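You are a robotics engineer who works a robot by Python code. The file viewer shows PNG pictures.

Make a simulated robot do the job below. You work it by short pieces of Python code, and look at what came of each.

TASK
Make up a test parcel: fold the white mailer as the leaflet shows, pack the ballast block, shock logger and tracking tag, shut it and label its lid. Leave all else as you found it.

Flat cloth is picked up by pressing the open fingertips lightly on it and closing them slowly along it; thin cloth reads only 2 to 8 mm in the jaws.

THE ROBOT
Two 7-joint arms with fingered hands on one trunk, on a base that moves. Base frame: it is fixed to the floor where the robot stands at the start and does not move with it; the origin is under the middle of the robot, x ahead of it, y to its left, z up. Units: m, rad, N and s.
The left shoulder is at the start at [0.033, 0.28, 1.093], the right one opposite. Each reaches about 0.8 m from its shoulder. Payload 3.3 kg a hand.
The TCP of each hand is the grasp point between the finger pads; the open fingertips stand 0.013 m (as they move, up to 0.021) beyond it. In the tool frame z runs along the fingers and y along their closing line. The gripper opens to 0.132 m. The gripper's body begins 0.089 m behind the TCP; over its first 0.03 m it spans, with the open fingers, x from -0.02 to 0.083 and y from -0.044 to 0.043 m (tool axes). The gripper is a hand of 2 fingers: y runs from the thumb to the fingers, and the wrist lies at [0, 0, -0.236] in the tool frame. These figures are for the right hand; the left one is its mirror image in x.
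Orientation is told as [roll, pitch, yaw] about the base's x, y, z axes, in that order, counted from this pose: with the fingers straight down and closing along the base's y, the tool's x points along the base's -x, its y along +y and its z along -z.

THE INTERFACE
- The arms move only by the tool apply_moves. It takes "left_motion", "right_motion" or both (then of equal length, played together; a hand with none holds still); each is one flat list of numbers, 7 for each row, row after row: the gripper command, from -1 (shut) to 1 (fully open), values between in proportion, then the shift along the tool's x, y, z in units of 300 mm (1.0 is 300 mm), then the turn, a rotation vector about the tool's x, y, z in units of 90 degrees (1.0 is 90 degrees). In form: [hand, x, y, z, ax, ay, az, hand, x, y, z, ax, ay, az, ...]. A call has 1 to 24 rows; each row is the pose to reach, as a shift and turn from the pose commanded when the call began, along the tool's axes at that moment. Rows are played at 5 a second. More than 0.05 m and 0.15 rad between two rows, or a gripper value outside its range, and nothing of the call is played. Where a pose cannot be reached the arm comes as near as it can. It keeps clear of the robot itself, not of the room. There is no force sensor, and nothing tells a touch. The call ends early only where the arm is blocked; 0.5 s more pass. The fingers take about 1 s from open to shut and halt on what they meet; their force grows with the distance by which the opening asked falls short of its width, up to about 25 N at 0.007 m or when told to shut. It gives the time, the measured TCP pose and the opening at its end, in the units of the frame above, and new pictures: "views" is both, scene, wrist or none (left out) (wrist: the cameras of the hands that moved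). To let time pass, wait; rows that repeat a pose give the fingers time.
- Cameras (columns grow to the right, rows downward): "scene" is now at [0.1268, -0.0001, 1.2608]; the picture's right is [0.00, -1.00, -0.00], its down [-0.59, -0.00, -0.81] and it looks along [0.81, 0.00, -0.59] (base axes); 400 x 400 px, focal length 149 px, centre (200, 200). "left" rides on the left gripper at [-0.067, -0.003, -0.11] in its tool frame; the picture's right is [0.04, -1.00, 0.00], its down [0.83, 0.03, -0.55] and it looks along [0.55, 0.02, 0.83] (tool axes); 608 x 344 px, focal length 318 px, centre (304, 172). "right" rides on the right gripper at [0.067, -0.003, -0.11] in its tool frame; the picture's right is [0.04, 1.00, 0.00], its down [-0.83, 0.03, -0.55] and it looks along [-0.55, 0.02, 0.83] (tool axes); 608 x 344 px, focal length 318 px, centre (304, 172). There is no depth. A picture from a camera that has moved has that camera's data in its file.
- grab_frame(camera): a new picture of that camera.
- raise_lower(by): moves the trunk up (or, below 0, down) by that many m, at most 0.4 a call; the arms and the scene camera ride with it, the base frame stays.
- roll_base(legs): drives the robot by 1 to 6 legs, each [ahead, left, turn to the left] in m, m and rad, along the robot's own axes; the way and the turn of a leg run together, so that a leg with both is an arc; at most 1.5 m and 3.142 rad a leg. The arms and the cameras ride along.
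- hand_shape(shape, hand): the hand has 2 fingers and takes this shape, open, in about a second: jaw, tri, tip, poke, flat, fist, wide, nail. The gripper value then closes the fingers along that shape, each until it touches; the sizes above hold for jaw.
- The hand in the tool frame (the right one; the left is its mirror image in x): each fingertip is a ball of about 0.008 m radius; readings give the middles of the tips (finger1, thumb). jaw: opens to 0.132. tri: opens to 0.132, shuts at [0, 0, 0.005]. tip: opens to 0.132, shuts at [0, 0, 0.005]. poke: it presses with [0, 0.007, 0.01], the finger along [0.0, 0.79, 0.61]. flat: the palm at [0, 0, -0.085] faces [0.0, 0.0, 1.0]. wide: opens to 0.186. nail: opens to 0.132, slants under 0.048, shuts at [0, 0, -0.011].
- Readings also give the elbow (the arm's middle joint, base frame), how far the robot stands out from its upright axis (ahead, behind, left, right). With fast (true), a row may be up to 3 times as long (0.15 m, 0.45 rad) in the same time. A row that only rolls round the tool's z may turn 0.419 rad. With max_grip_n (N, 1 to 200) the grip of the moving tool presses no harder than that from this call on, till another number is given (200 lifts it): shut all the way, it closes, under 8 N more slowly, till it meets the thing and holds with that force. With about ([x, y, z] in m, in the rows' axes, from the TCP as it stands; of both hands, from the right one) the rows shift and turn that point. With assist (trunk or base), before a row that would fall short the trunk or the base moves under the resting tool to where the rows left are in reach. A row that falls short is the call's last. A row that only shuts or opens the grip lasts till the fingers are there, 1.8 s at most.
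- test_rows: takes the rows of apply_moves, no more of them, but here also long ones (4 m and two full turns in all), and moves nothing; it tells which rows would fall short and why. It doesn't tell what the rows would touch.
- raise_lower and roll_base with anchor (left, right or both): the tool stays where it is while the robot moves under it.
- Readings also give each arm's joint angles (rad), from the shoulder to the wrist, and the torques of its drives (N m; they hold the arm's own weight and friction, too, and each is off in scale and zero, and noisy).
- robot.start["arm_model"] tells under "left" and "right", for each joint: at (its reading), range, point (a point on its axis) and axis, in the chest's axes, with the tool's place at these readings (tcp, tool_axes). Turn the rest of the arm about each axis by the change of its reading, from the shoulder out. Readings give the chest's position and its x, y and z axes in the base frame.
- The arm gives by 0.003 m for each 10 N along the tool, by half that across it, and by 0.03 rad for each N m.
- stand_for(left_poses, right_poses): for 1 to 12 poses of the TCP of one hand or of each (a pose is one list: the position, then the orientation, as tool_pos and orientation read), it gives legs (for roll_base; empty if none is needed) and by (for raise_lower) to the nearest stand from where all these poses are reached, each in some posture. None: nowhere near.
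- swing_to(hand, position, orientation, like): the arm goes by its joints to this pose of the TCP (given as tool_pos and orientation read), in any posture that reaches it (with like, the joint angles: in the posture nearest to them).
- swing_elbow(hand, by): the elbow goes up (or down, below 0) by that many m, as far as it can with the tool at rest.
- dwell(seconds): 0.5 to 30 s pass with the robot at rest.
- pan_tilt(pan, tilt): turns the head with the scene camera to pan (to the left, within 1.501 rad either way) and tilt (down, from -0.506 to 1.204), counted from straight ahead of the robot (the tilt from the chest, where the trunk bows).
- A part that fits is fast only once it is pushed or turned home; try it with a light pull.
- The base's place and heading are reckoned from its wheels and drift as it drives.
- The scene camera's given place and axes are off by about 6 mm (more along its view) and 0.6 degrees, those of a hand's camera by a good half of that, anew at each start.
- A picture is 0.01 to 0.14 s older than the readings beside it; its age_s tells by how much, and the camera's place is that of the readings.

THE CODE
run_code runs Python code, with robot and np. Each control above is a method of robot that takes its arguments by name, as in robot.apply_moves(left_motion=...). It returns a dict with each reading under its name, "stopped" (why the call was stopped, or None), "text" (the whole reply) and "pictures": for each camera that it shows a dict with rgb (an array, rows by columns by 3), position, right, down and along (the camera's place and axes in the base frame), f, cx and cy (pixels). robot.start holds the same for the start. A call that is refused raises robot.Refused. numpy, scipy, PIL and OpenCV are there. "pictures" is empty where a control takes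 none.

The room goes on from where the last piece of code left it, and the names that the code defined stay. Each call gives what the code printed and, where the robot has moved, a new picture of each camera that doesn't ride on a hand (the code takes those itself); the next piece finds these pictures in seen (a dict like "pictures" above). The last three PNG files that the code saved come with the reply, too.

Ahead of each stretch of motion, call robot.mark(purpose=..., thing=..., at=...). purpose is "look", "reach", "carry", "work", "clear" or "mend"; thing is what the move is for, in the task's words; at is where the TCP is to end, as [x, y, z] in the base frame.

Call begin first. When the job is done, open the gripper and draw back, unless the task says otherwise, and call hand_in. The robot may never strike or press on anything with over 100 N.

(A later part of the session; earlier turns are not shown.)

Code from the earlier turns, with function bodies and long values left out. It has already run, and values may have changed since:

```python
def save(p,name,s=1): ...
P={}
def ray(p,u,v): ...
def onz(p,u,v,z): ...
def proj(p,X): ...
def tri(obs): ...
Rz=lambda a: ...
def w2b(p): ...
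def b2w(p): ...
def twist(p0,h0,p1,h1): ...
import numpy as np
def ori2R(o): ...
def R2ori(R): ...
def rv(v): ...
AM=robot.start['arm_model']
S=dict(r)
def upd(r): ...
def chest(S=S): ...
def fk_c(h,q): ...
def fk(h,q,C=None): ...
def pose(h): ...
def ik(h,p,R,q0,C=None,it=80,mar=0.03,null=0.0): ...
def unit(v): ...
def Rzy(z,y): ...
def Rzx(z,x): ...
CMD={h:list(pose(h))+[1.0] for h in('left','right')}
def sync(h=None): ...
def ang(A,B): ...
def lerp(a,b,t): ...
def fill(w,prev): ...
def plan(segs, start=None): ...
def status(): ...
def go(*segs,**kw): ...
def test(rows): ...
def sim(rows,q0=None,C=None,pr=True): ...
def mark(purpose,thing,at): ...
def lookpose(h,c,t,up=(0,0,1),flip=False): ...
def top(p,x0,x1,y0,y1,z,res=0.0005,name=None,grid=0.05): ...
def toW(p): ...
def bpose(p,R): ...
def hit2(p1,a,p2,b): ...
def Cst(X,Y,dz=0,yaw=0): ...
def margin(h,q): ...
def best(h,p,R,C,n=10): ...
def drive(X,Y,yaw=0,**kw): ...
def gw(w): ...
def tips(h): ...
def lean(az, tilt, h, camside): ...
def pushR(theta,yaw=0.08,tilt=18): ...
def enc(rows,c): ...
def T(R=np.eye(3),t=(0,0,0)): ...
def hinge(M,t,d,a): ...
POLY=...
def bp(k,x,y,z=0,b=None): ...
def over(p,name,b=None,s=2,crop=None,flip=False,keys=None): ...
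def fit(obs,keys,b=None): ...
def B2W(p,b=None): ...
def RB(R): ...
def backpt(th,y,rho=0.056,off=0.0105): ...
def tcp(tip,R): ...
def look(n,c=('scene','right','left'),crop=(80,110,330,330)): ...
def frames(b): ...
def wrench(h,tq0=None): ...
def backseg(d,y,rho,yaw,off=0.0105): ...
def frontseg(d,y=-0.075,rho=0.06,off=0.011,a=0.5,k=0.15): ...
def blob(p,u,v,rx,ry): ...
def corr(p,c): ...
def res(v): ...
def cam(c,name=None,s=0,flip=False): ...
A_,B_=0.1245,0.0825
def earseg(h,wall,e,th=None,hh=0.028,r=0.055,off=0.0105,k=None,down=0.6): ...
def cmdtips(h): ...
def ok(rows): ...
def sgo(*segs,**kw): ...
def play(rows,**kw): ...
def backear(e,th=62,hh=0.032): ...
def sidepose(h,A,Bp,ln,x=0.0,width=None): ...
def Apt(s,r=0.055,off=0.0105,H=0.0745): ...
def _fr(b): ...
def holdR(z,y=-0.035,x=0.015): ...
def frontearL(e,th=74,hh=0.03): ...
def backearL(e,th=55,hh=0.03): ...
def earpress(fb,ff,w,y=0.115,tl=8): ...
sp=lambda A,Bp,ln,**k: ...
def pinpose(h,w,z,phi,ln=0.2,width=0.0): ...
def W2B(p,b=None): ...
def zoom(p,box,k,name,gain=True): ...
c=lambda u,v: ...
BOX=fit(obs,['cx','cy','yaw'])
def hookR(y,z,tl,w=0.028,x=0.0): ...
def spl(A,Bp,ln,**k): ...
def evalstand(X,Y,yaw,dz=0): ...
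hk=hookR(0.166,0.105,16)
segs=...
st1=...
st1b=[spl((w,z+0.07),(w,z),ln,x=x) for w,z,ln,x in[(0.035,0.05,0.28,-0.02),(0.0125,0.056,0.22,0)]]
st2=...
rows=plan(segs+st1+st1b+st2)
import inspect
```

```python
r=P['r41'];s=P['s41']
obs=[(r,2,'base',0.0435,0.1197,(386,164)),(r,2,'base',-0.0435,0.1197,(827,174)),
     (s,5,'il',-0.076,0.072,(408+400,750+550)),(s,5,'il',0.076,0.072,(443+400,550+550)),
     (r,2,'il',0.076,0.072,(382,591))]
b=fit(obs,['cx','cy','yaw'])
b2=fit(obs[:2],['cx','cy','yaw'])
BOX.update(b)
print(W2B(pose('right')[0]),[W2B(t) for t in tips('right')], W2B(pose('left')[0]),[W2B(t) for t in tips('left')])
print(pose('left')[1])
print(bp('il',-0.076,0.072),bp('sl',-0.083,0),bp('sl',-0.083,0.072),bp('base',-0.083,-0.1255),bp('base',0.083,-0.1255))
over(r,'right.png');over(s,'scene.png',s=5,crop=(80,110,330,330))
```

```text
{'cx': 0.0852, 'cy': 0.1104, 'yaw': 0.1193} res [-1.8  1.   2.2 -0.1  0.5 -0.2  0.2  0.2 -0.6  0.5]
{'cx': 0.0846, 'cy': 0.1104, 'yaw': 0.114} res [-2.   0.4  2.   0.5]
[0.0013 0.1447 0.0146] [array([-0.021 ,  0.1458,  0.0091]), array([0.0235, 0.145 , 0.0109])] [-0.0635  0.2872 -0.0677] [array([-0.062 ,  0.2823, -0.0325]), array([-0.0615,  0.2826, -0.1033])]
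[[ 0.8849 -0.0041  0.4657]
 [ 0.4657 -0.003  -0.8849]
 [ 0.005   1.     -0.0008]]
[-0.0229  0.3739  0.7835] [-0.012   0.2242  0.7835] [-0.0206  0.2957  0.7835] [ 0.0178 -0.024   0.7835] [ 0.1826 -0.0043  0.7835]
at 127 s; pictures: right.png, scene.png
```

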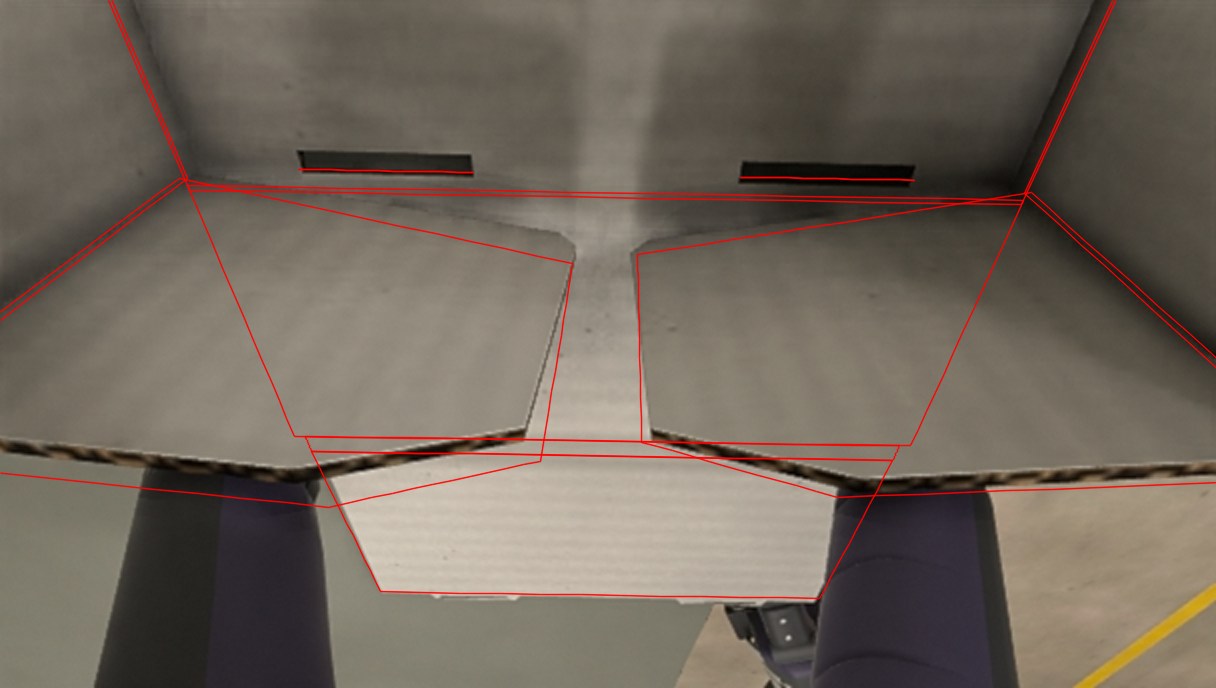

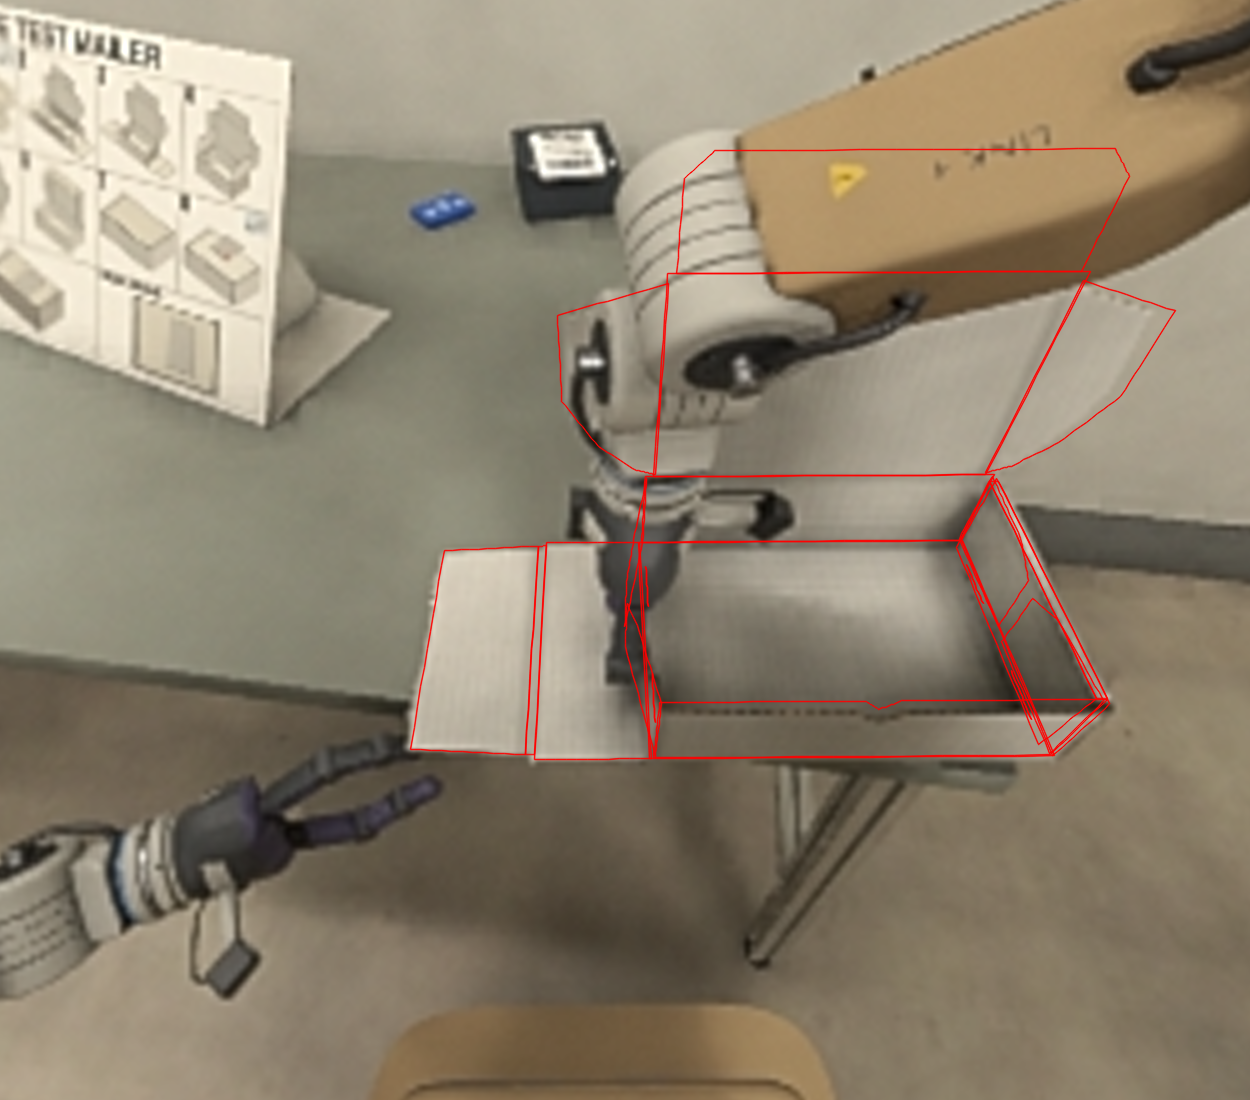

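```python
OLD=dict(BOX);OLD.update(cx=0.07804489,cy=0.14625167,yaw=0.0910901)
def toB(p,b): return Rz(-b['yaw'])@(np.array(p)-np.array([b['cx'],b['cy'],b['z']]))
def desc(seg,b):
    out=[]
    for h in('left','right'):
        if h in seg:
            p,R,g=seg[h];w=(g+1)/2*0.132
            t=p+R[:,2]*0.005
            a=toB(t+R[:,1]*(w/2+0.008),b);c_=toB(t-R[:,1]*(w/2+0.008),b)
            zz=Rz(-b['yaw'])@R[:,2]
            if h=='left': out.append('L x%.3f A(%.3f,%.3f) B(%.3f,%.3f) w%.3f ln%.2f'%(a[0],a[1]-A_,a[2],c_[1]-A_,c_[2],w,np.arcsin(zz[0])))
            else: out.append('R %s z%s w%.3f'%(toB(t,b),zz,w))
    return ' | '.join(out)+' '+str({k:v for k,v in seg.items() if k not in('left','right')})
for nm in['st1','st1b','st2']:
    print(nm)
    for s_ in globals()[nm]: print('  ',desc(s_,OLD))
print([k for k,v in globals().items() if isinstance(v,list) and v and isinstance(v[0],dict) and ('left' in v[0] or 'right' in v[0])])
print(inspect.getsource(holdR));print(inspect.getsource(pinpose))
```

```text
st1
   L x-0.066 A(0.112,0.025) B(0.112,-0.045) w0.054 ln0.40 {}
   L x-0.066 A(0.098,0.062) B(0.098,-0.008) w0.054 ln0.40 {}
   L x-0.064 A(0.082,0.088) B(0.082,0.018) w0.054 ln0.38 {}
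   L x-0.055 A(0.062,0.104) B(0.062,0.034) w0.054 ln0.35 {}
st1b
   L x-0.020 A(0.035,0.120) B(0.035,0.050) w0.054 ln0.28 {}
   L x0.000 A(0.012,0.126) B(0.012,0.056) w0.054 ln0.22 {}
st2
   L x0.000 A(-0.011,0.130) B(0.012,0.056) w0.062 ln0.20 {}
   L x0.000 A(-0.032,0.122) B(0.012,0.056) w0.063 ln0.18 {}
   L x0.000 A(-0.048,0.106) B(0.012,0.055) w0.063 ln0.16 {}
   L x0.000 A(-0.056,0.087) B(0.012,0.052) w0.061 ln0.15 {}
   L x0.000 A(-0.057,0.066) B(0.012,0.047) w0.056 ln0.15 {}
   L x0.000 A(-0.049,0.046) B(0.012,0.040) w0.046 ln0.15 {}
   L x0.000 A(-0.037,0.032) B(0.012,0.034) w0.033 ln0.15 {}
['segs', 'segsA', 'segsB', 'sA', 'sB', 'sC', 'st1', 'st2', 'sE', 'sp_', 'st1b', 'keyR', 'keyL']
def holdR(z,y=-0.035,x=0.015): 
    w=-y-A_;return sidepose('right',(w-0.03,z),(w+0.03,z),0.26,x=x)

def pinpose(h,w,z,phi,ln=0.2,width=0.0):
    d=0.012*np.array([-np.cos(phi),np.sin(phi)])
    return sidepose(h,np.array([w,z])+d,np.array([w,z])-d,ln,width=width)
at 127 s; pictures: none, as the robot has not moved
```

```python
print(desc(dict(right=CMD['right'],left=CMD['left']),BOX))
def mk():
    global pinL,unpin,st1,st1b,st2,st3
    pinL=[spl((0.174,0.0215),(0.174,-0.0245),0.4,x=-0.066),spl((0.133,0.0215),(0.133,-0.0245),0.4,x=-0.064),
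      spl((0.133,0.0215),(0.133,-0.0245),0.4,x=-0.064,width=0.0)]
    unpin=[spl((0.133,0.0215),(0.133,-0.0245),0.4,x=-0.066),spl((0.133,0.012),(0.133,-0.04),0.4,x=-0.097),spl((0.125,-0.020),(0.125,-0.085),0.4,x=-0.094),spl((0.115,-0.018),(0.115,-0.088),0.4,x=-0.066)]
    st1=[spl((0.112,0.025),(0.112,-0.045),0.4,x=-0.066),spl((0.098,0.062),(0.098,-0.008),0.4,x=-0.066),spl((0.082,0.088),(0.082,0.018),0.38,x=-0.064),spl((0.062,0.104),(0.062,0.034),0.35,x=-0.055)]
    st1b=[spl((0.035,0.120),(0.035,0.050),0.28,x=-0.02),spl((0.012,0.126),(0.012,0.056),0.22)]
    st2=[spl(a,b_,l) for a,b_,l in [((-0.011,0.130),(0.012,0.056),0.2),((-0.032,0.122),(0.012,0.056),0.18),((-0.048,0.106),(0.012,0.055),0.16),((-0.056,0.087),(0.012,0.052),0.15),((-0.057,0.066),(0.012,0.047),0.15),((-0.049,0.046),(0.012,0.040),0.15),((-0.037,0.032),(0.012,0.034),0.15)]]
    st3=[pinpose('left',-0.003,0.029,0,0.15),pinpose('left',-0.003,0.030,0.56,0.15),pinpose('left',-0.003,0.025,0,0.15)]
mk()
rows=plan(pinL+unpin+st1+st1b+st2+st3);Q=sim(rows)['left']
print(np.round([margin('left',q) for q in Q],2))
print(np.round(Q[::4],2));print(AM['left']['range'])
```

```text
L x-0.062 A(0.158,-0.034) B(0.158,-0.104) w0.054 ln0.37 | R [0.0002 0.1444 0.004 ] z[ 0.0025  0.0871 -0.9962] w0.028 {}
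left maxerr 0.0082 at 31/41 qend [ 1.81 -0.34 -1.73  1.22 -1.42  0.08  1.56]
[0.8  0.65 0.63 0.62 0.62 0.61 0.6  0.78 0.84 0.73 0.64 0.49 0.41 0.4  0.45 0.52 0.64 0.58 0.54 0.51 0.49 0.49 0.5  0.54 0.61 0.57 0.48 0.41 0.3
 0.21 0.12 0.03 0.04 0.12 0.22 0.33 0.45 0.33 0.22 0.12 0.04]
[[ 0.59  0.99 -1.7   1.71  0.53  0.61  0.78]
 [ 0.64  1.   -1.71  1.9   0.48  0.44  0.72]
 [ 0.56  0.84 -1.71  1.68  0.53  0.51  0.72]
 [ 0.74  0.96 -1.7   2.11  0.4   0.19  0.7 ]
 [ 1.    0.71 -1.61  1.87  0.17  0.23  0.96]
 [ 1.34  0.65 -1.63  2.02 -0.26 -0.11  1.2 ]
 [ 1.71  0.32 -1.66  1.91 -0.79 -0.13  1.61]
 [ 1.9  -0.1  -1.75  1.55 -1.12  0.09  1.72]
 [ 1.82 -0.34 -1.73  1.22 -1.42  0.09  1.56]
 [ 1.56  0.25 -1.56  1.81 -1.01 -0.2   1.53]
 [ 1.81 -0.34 -1.73  1.22 -1.42  0.08  1.56]]
[[-1.15192, 2.96706], [-0.40143, 2.56563], [-2.56563, 2.56563], [0.03491, 2.51327], [-1.46608, 1.46608], [-2.00713, 2.00713], [-3.00197, 3.00197]]
at 127 s; pictures: none, as the robot has not moved
```

```python
mark('reach','white mailer: left side panel',pinL[1]['left'][0])
sgo(pinL[0],pinL[1])
status();look(42,('scene','left'))
```

```text
left p [-0.0109  0.3641  0.7815] err [ 0.5  1.3 -0.5] aerr 0.005 w 0.0294 q [0.646, 1.011, -1.73, 1.925, 0.489, 0.428, 0.714] tq [5.4, 5.41, 4.02, 4.3, 0.85, 0.54, 0.06]
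right p [0.0688 0.2541 0.7945] err [0.5 0.7 2. ] aerr 0.006 w 0.0251 q [2.063, -0.154, -2.175, 1.552, -0.808, 0.412, 0.216] tq [7.55, 0.41, 1.72, -2.32, 0.03, -0.05, 0.04]
at 129 s; pictures: scene, scene.png, left.png
```

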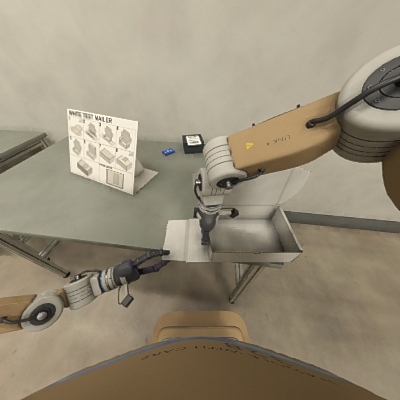

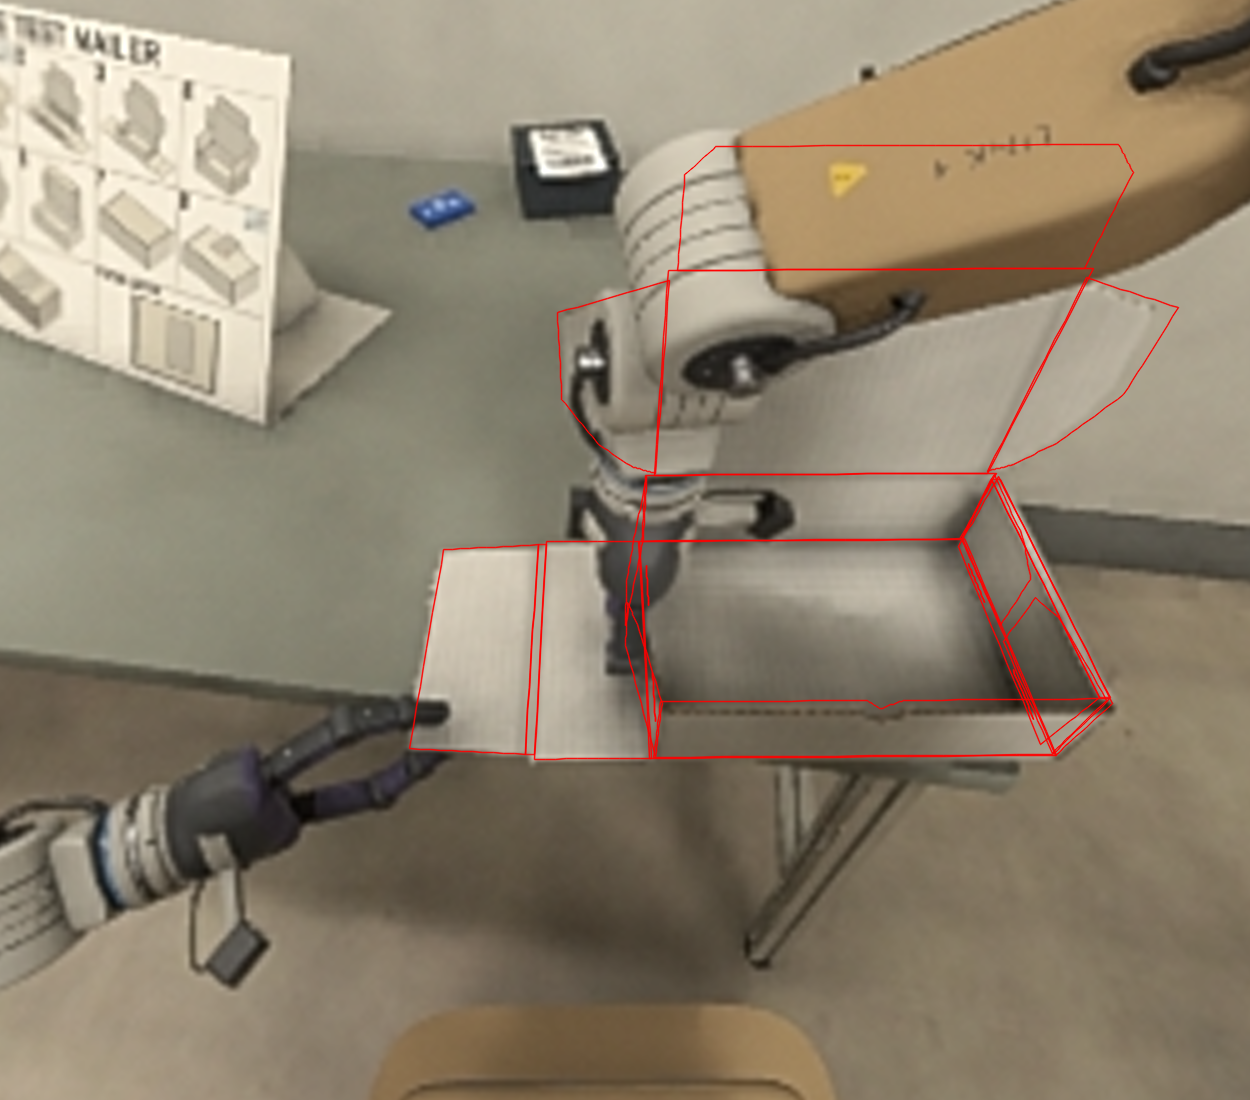

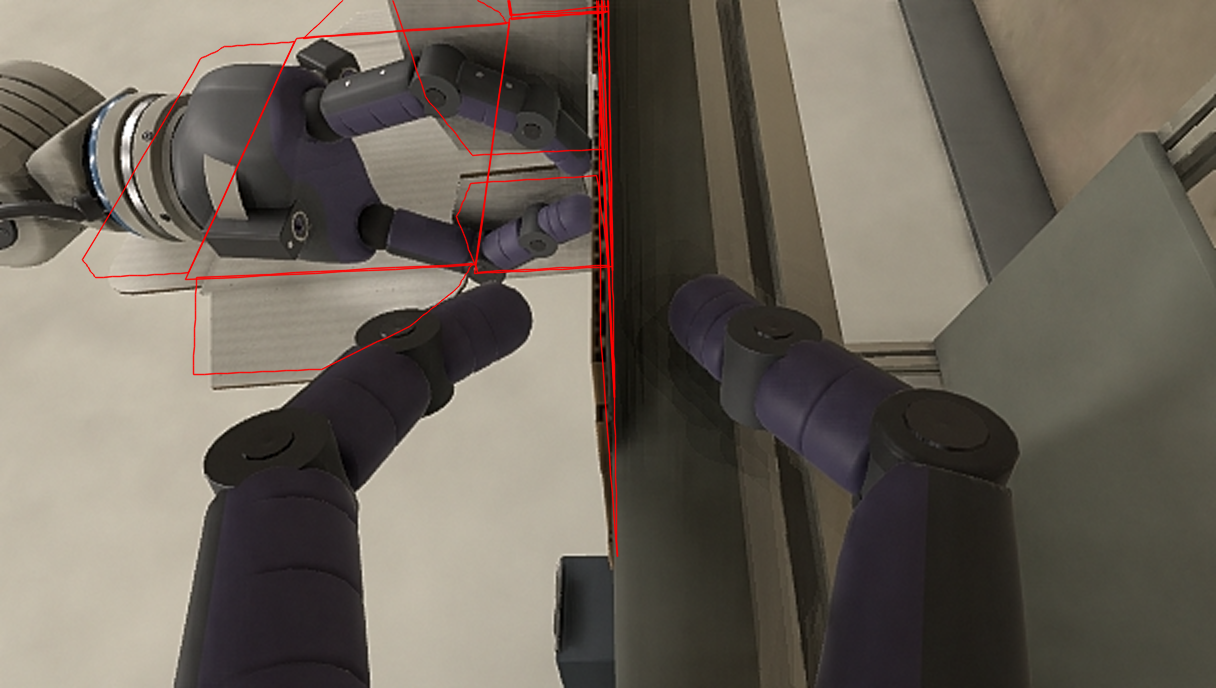

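```python
mark('work','white mailer: push left ears in',B2W([-0.064,0.29,0]))
pR,RR,gR=CMD['right']
sgo(pinL[2],max_grip_n=20)
print(S['left_width'])
pl_,Rl_,gl_=CMD['left'];dy=RB(np.eye(3))[:,1];dx=RB(np.eye(3))[:,0]
sgo(dict(right=(pR+[0,0,0.009]+dx*0.002,RR,gR)),dict(left=(pl_+dy*0.033,Rl_,gl_),v=0.011),dict(right=(pR+dx*0.002+[0,0,0.001],RR,gR),n=2))
status()
BOX.update(cx=BOX['cx']+dy[0]*0.033,cy=BOX['cy']+dy[1]*0.033,efl=120,ebl=120)
look(43)
```

```text
0.0
left p [-0.0159  0.3955  0.7833] err [-0.5 -0.1  1.3] aerr 0.006 w 0.0001 q [0.668, 1.084, -1.766, 1.899, 0.525, 0.518, 0.761] tq [4.83, 5.92, 3.54, 3.63, 0.62, 0.62, 0.09]
right p [0.0717 0.2535 0.7964] err [ 1.4 -0.1  2.9] aerr 0.006 w 0.0292 q [2.063, -0.154, -2.173, 1.541, -0.812, 0.421, 0.209] tq [7.32, -0.13, 0.97, -2.94, -0.05, -0.44, 0.02]
at 132 s; pictures: scene, scene.png, right.png, left.png
```

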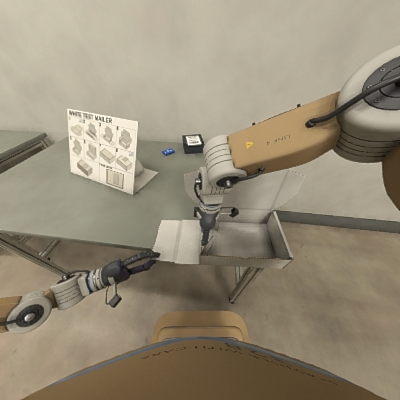

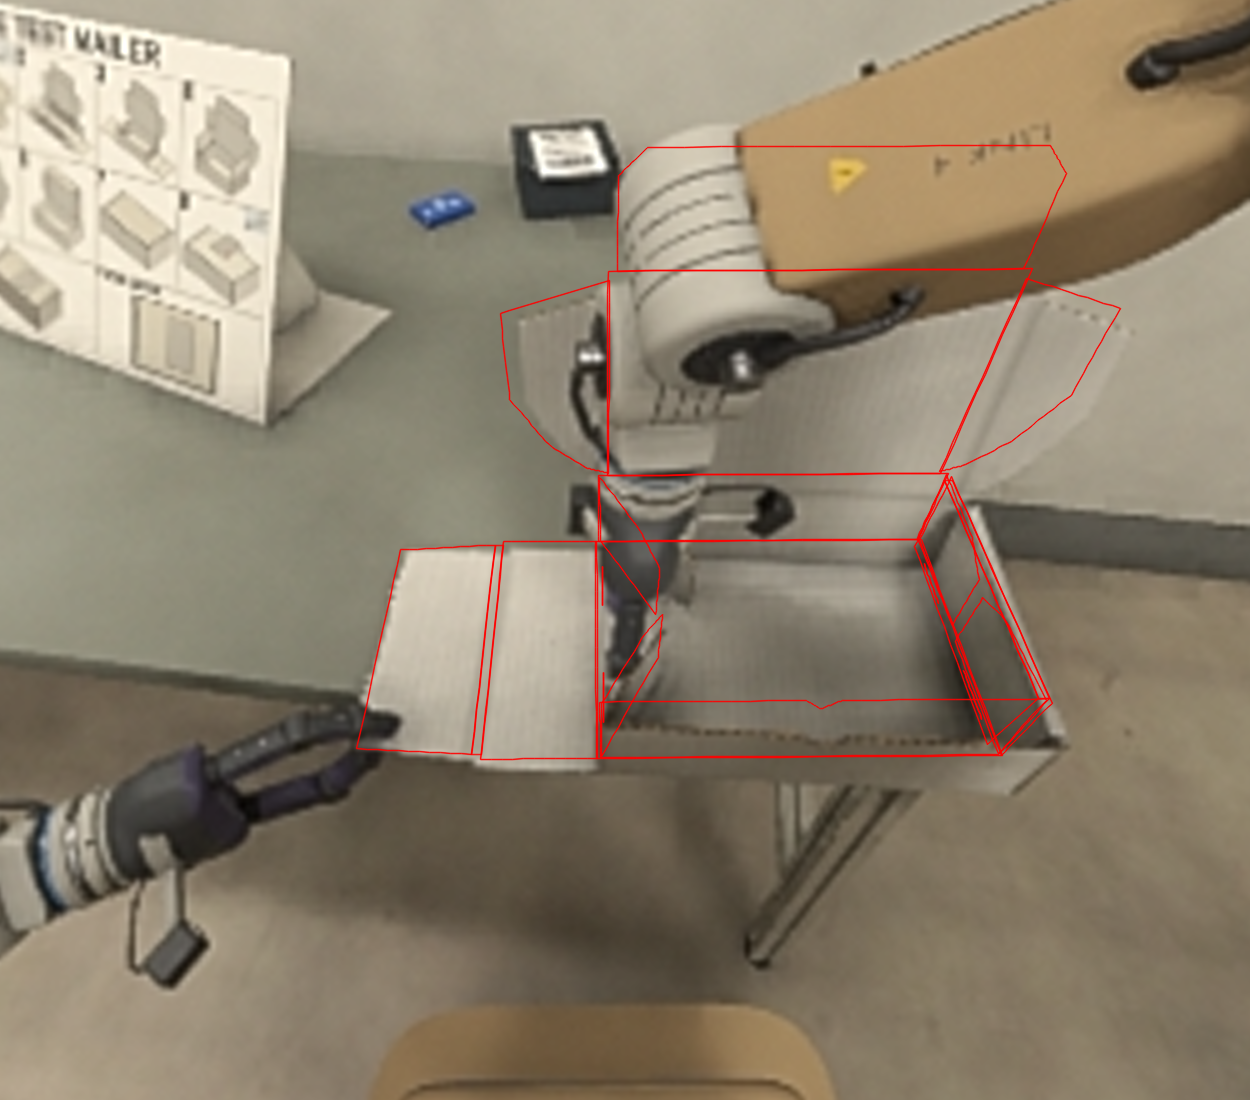

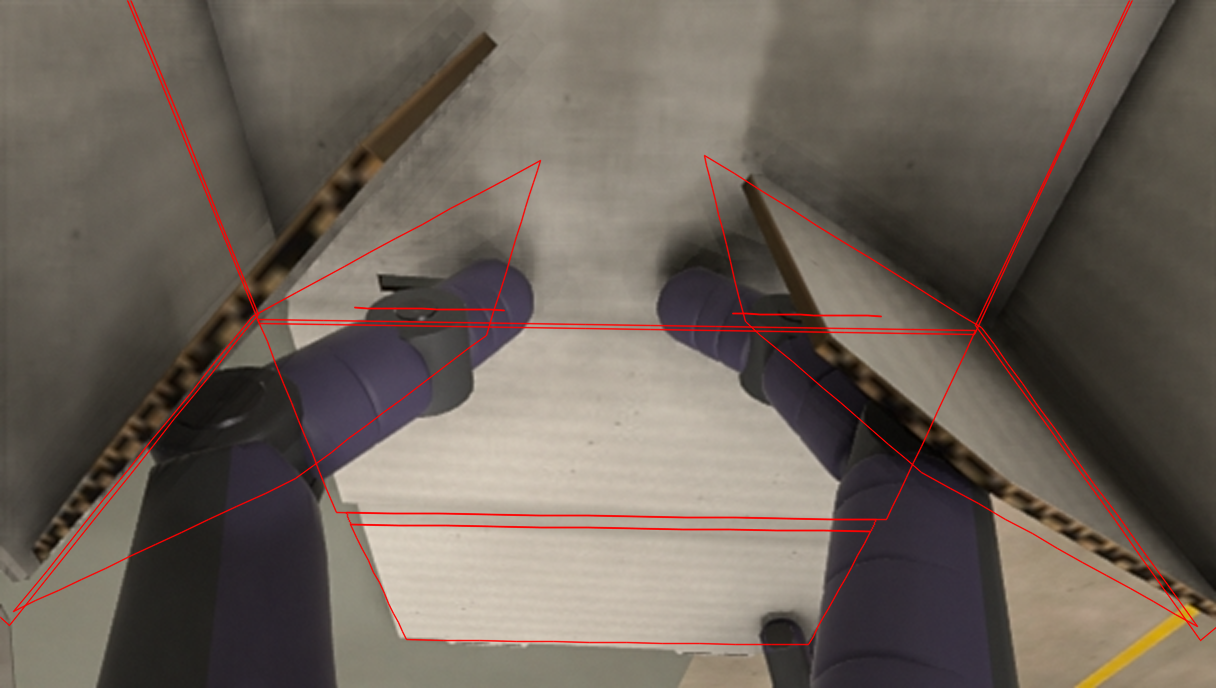

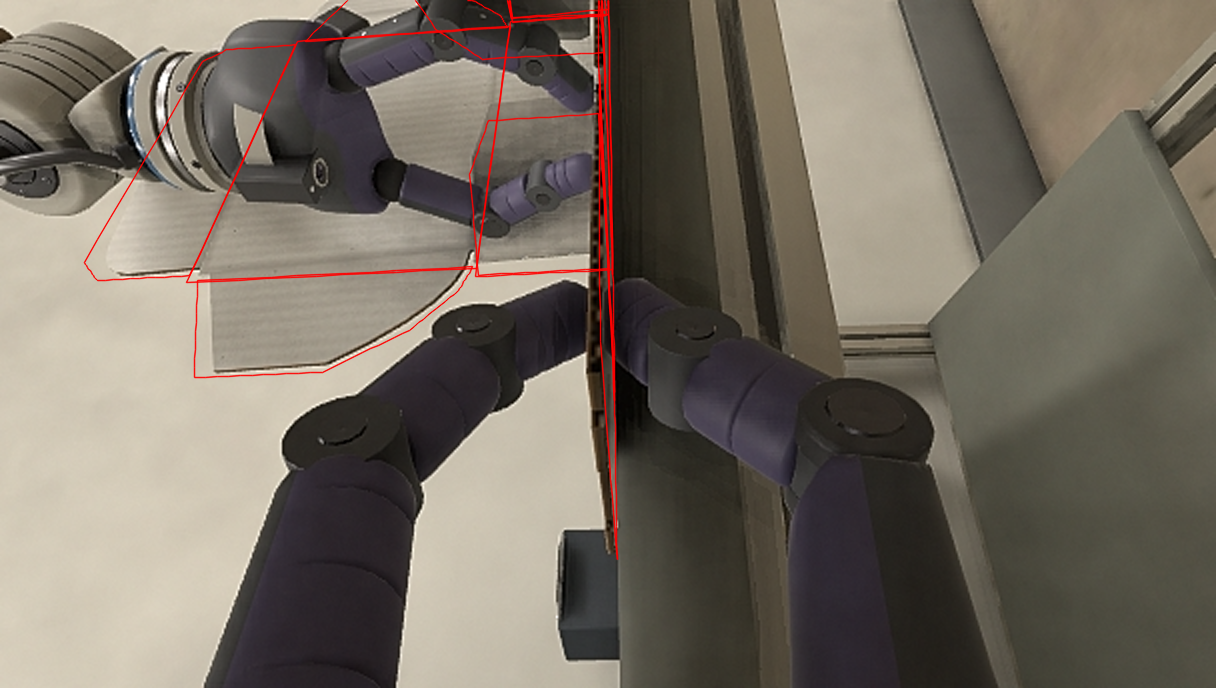

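```python
r=P['r43'];s=P['s43']
obs=[(r,2,'base',0.0600,0.1197,(379,283)),(r,2,'il',0.076,0.072,(400,637)),(r,2,'sl',0.083,0.072,(340,503)),
     (s,5,'sl',-0.083,0.072,(474+400,768+550)),(s,5,'base',-0.083,-0.1255,(1014+400,792+550)),(s,5,'il',0.076,0.072,(399+400,550+550))]
BOX.update(fit(obs,['cx','cy','yaw']))
BOX.update(ebl=145,efl=118)
print(desc(dict(right=CMD['right'],left=CMD['left']),BOX))
over(r,'right.png');over(s,'scene.png',s=5,crop=(80,110,330,330))
print(bp('il',-0.076,0.072),bp('sl',-0.083,0),bp('sl',-0.083,0.072),bp('base',-0.083,-0.1255),bp('base',0.083,-0.1255))
```

```text
{'cx': 0.0686, 'cy': 0.1401, 'yaw': 0.0671} res [-0.   1.9  0.2 -2.4  0.3 -1.7  0.5 -0.9 -0.7 -0.8  1.9 -0.3]
L x-0.064 A(0.132,0.007) B(0.132,-0.009) w0.000 ln0.45 | R [0.0093 0.1135 0.005 ] z[-0.0021  0.0871 -0.9962] w0.028 {}
[-0.0257  0.4089  0.7835] [-0.0226  0.2588  0.7835] [-0.0274  0.3306  0.7835] [-0.0058  0.0094  0.7835] [0.1598 0.0205 0.7835]
at 132 s; pictures: right.png, scene.png
```

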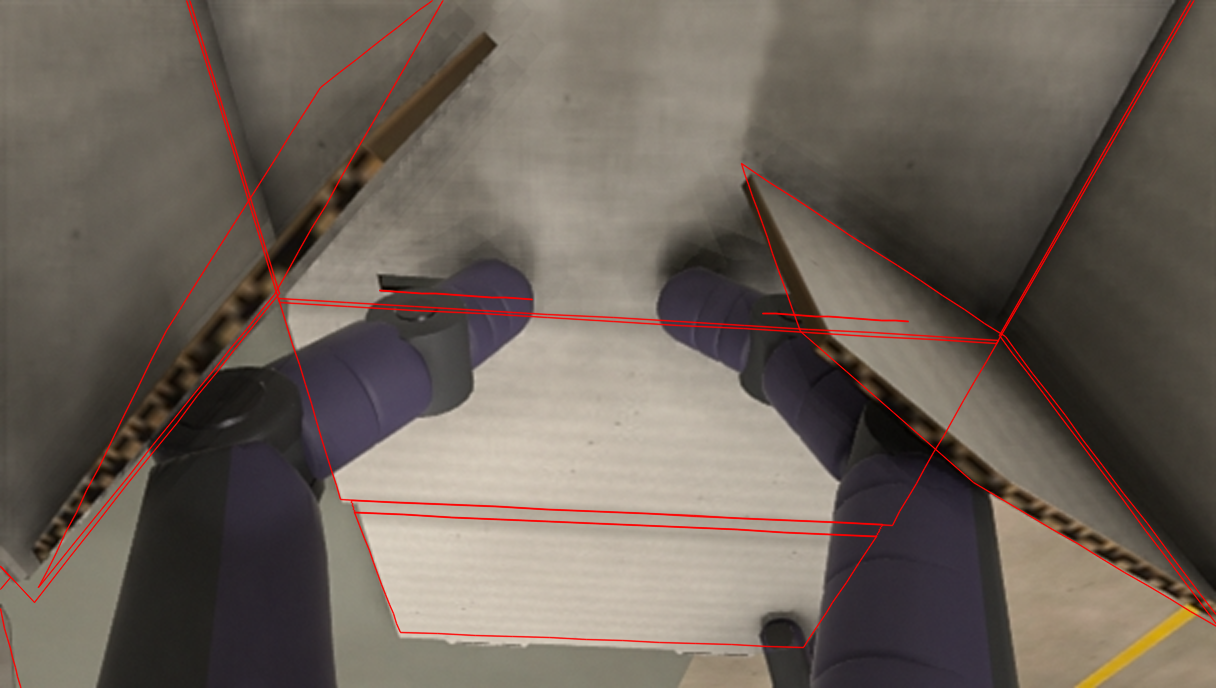

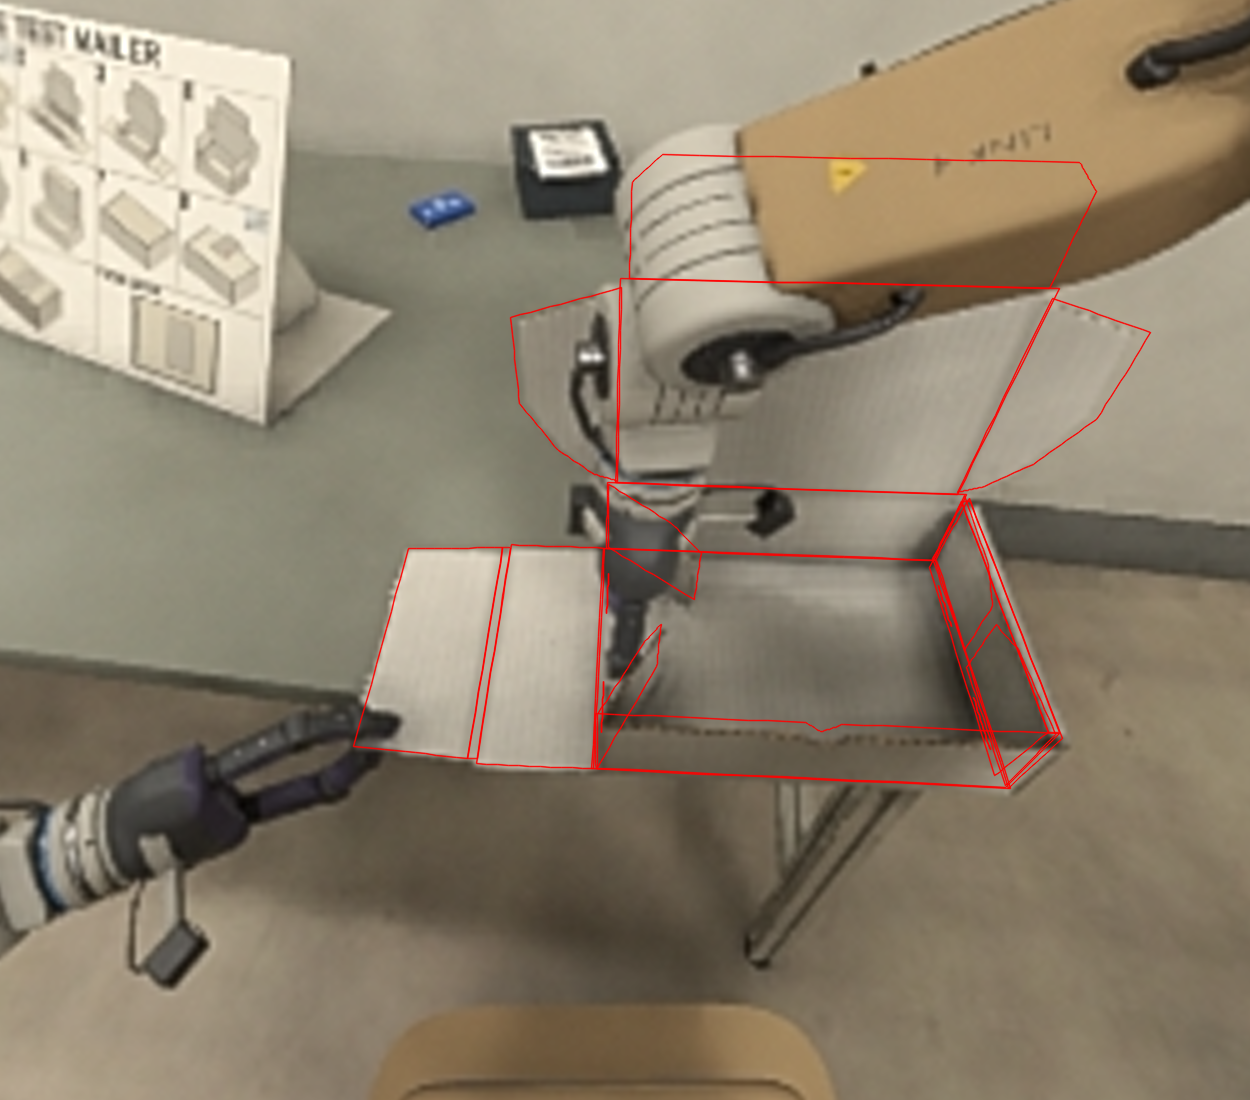

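```python
mk()
up=st1+[spl((0.042,0.120),(0.022,0.052),0.33,x=-0.05)]
back=[spl((0.070,0.100),(0.066,0.030),0.36,x=-0.058),spl((0.090,0.080),(0.090,0.012),0.38,x=-0.064)]
mark('work','white mailer: raise left side wall',up[-1]['left'][0])
sgo(*unpin,*up)
status()
BOX.update(sl=78,pl=5,il=5,ebl=135)
look(44)
```

```text
left p [0.0044 0.2985 0.8684] err [-1.9  1.1  0.2] aerr 0.007 w 0.0566 q [0.7, 0.829, -1.649, 1.927, 0.499, 0.497, 0.862] tq [7.13, 2.11, 4.69, 5.55, 0.99, 0.66, 0.04]
right p [0.072  0.2538 0.7967] err [1.7 0.2 3.2] aerr 0.006 w 0.0264 q [2.061, -0.154, -2.175, 1.545, -0.812, 0.412, 0.211] tq [7.47, 0.03, 1.74, -1.79, 0.0, -0.03, 0.12]
at 135 s; pictures: scene, scene.png, right.png, left.png
```

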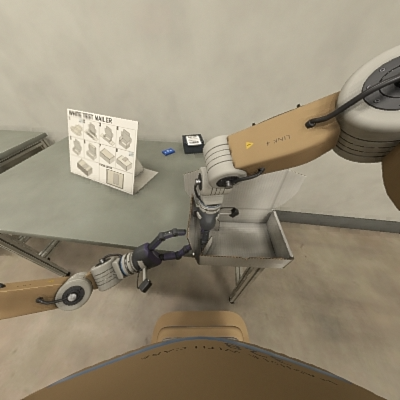

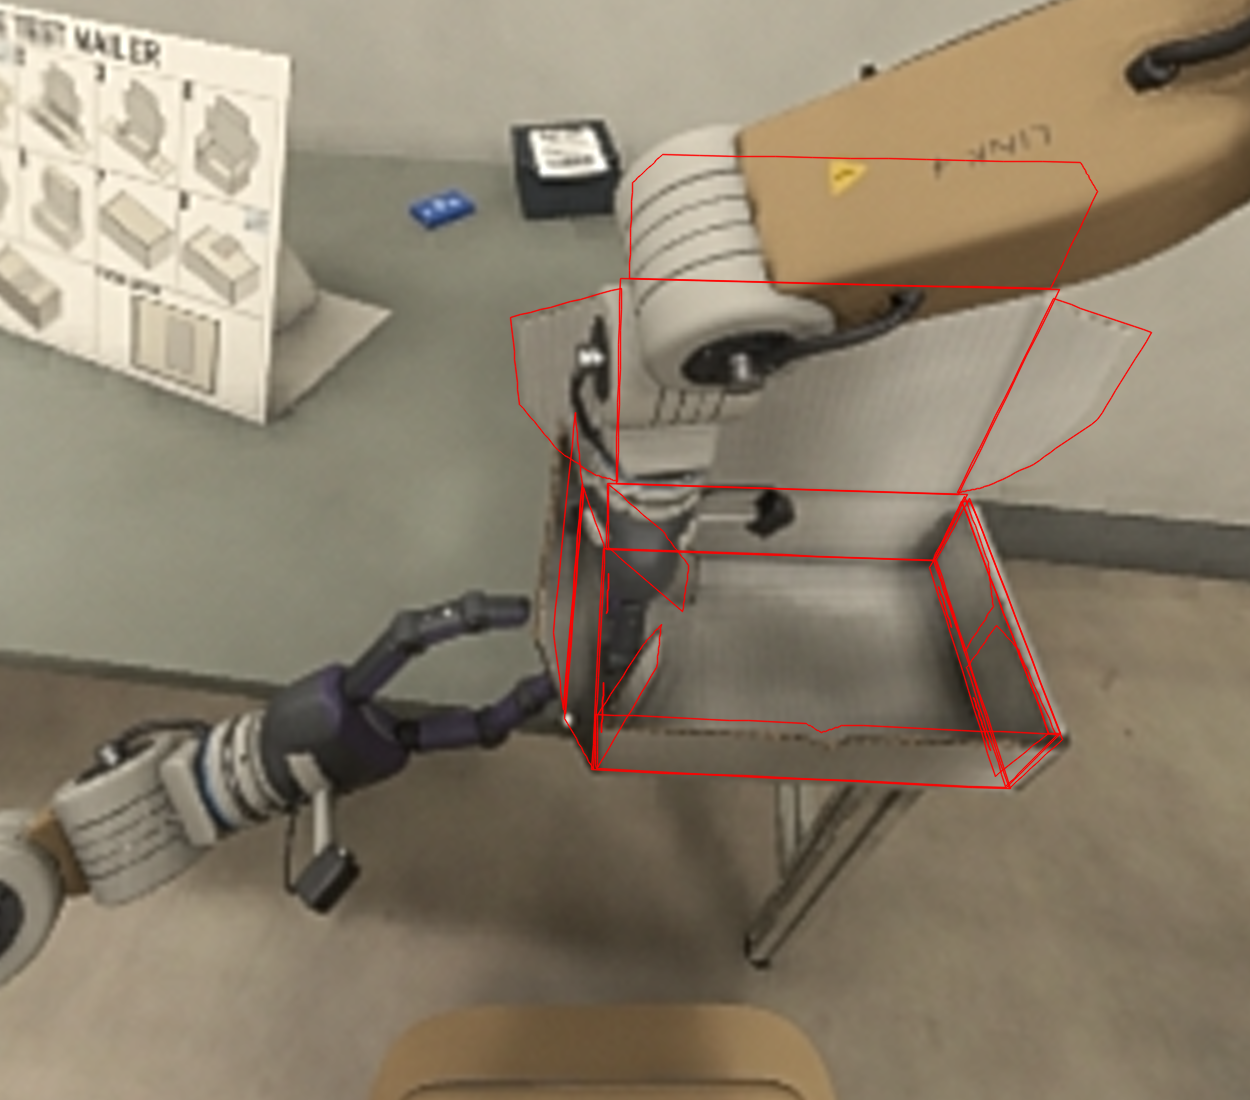

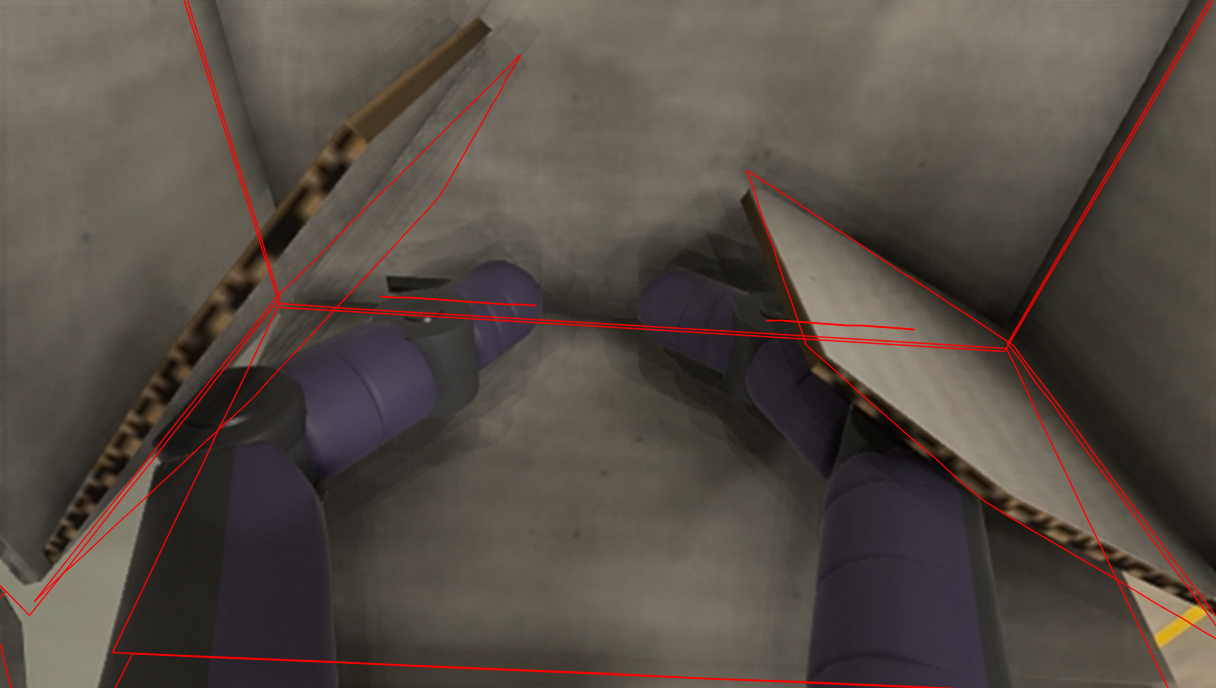

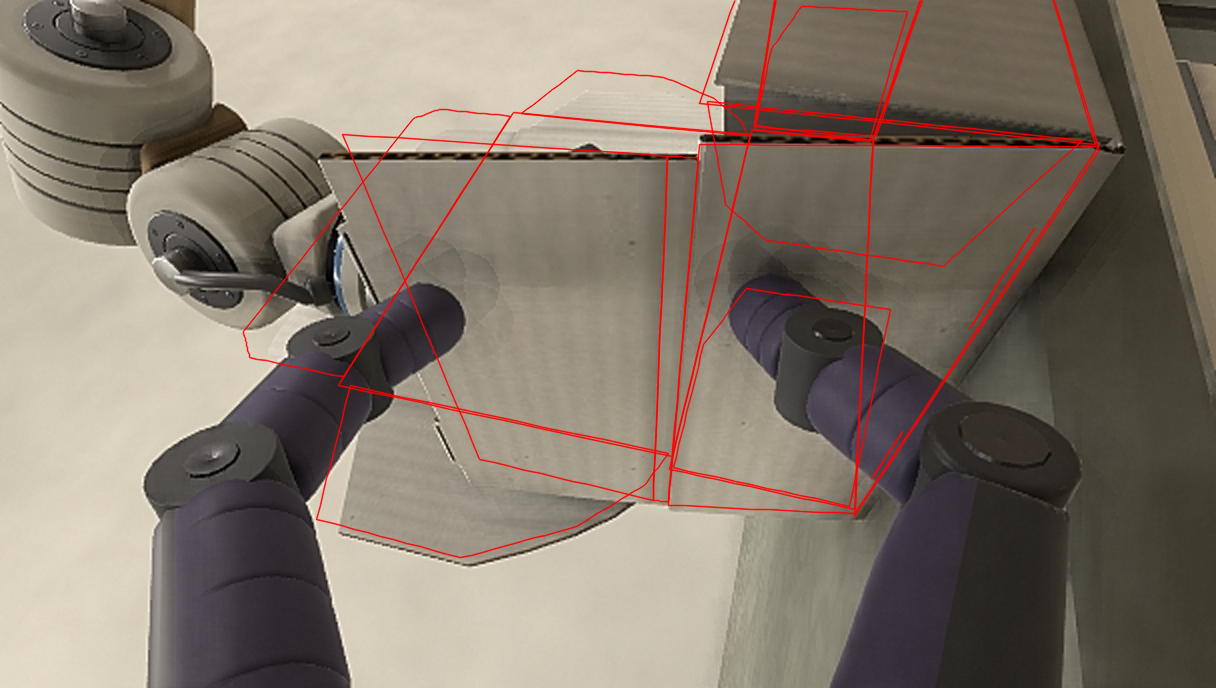

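```python
tr=[hookR(0.118,0.016,5,x=0.007),hookR(0.128,0.034,5,x=0.004),hookR(0.128,0.070,5,x=0.002),hookR(0.112,0.100,6),hookR(0.045,0.100,9),hookR(-0.015,0.065,13),hookR(-0.04,0.025,15)]
mark('reach','white mailer: hold base',tr[-1]['right'][0])
sgo(*back,*tr)
status()
BOX.update(sl=46,pl=0,il=0,ebl=86,efl=86)
look(45)
```

```text
left p [-0.013   0.3536  0.8288] err [-1.2 -0.7 -0.7] aerr 0.004 w 0.0518 q [0.787, 1.084, -1.745, 2.068, 0.377, 0.379, 0.752] tq [6.41, 4.76, 4.54, 4.4, 0.91, 0.5, 0.05]
right p [0.0716 0.1013 0.8116] err [ 0.2  2.3 -1.7] aerr 0.002 w 0.0285 q [2.093, 0.539, -2.183, 2.037, -0.81, 0.206, -0.04] tq [9.25, -2.17, 4.25, -2.33, 0.28, 0.0, 0.06]
at 139 s; pictures: scene, scene.png, right.png, left.png
```

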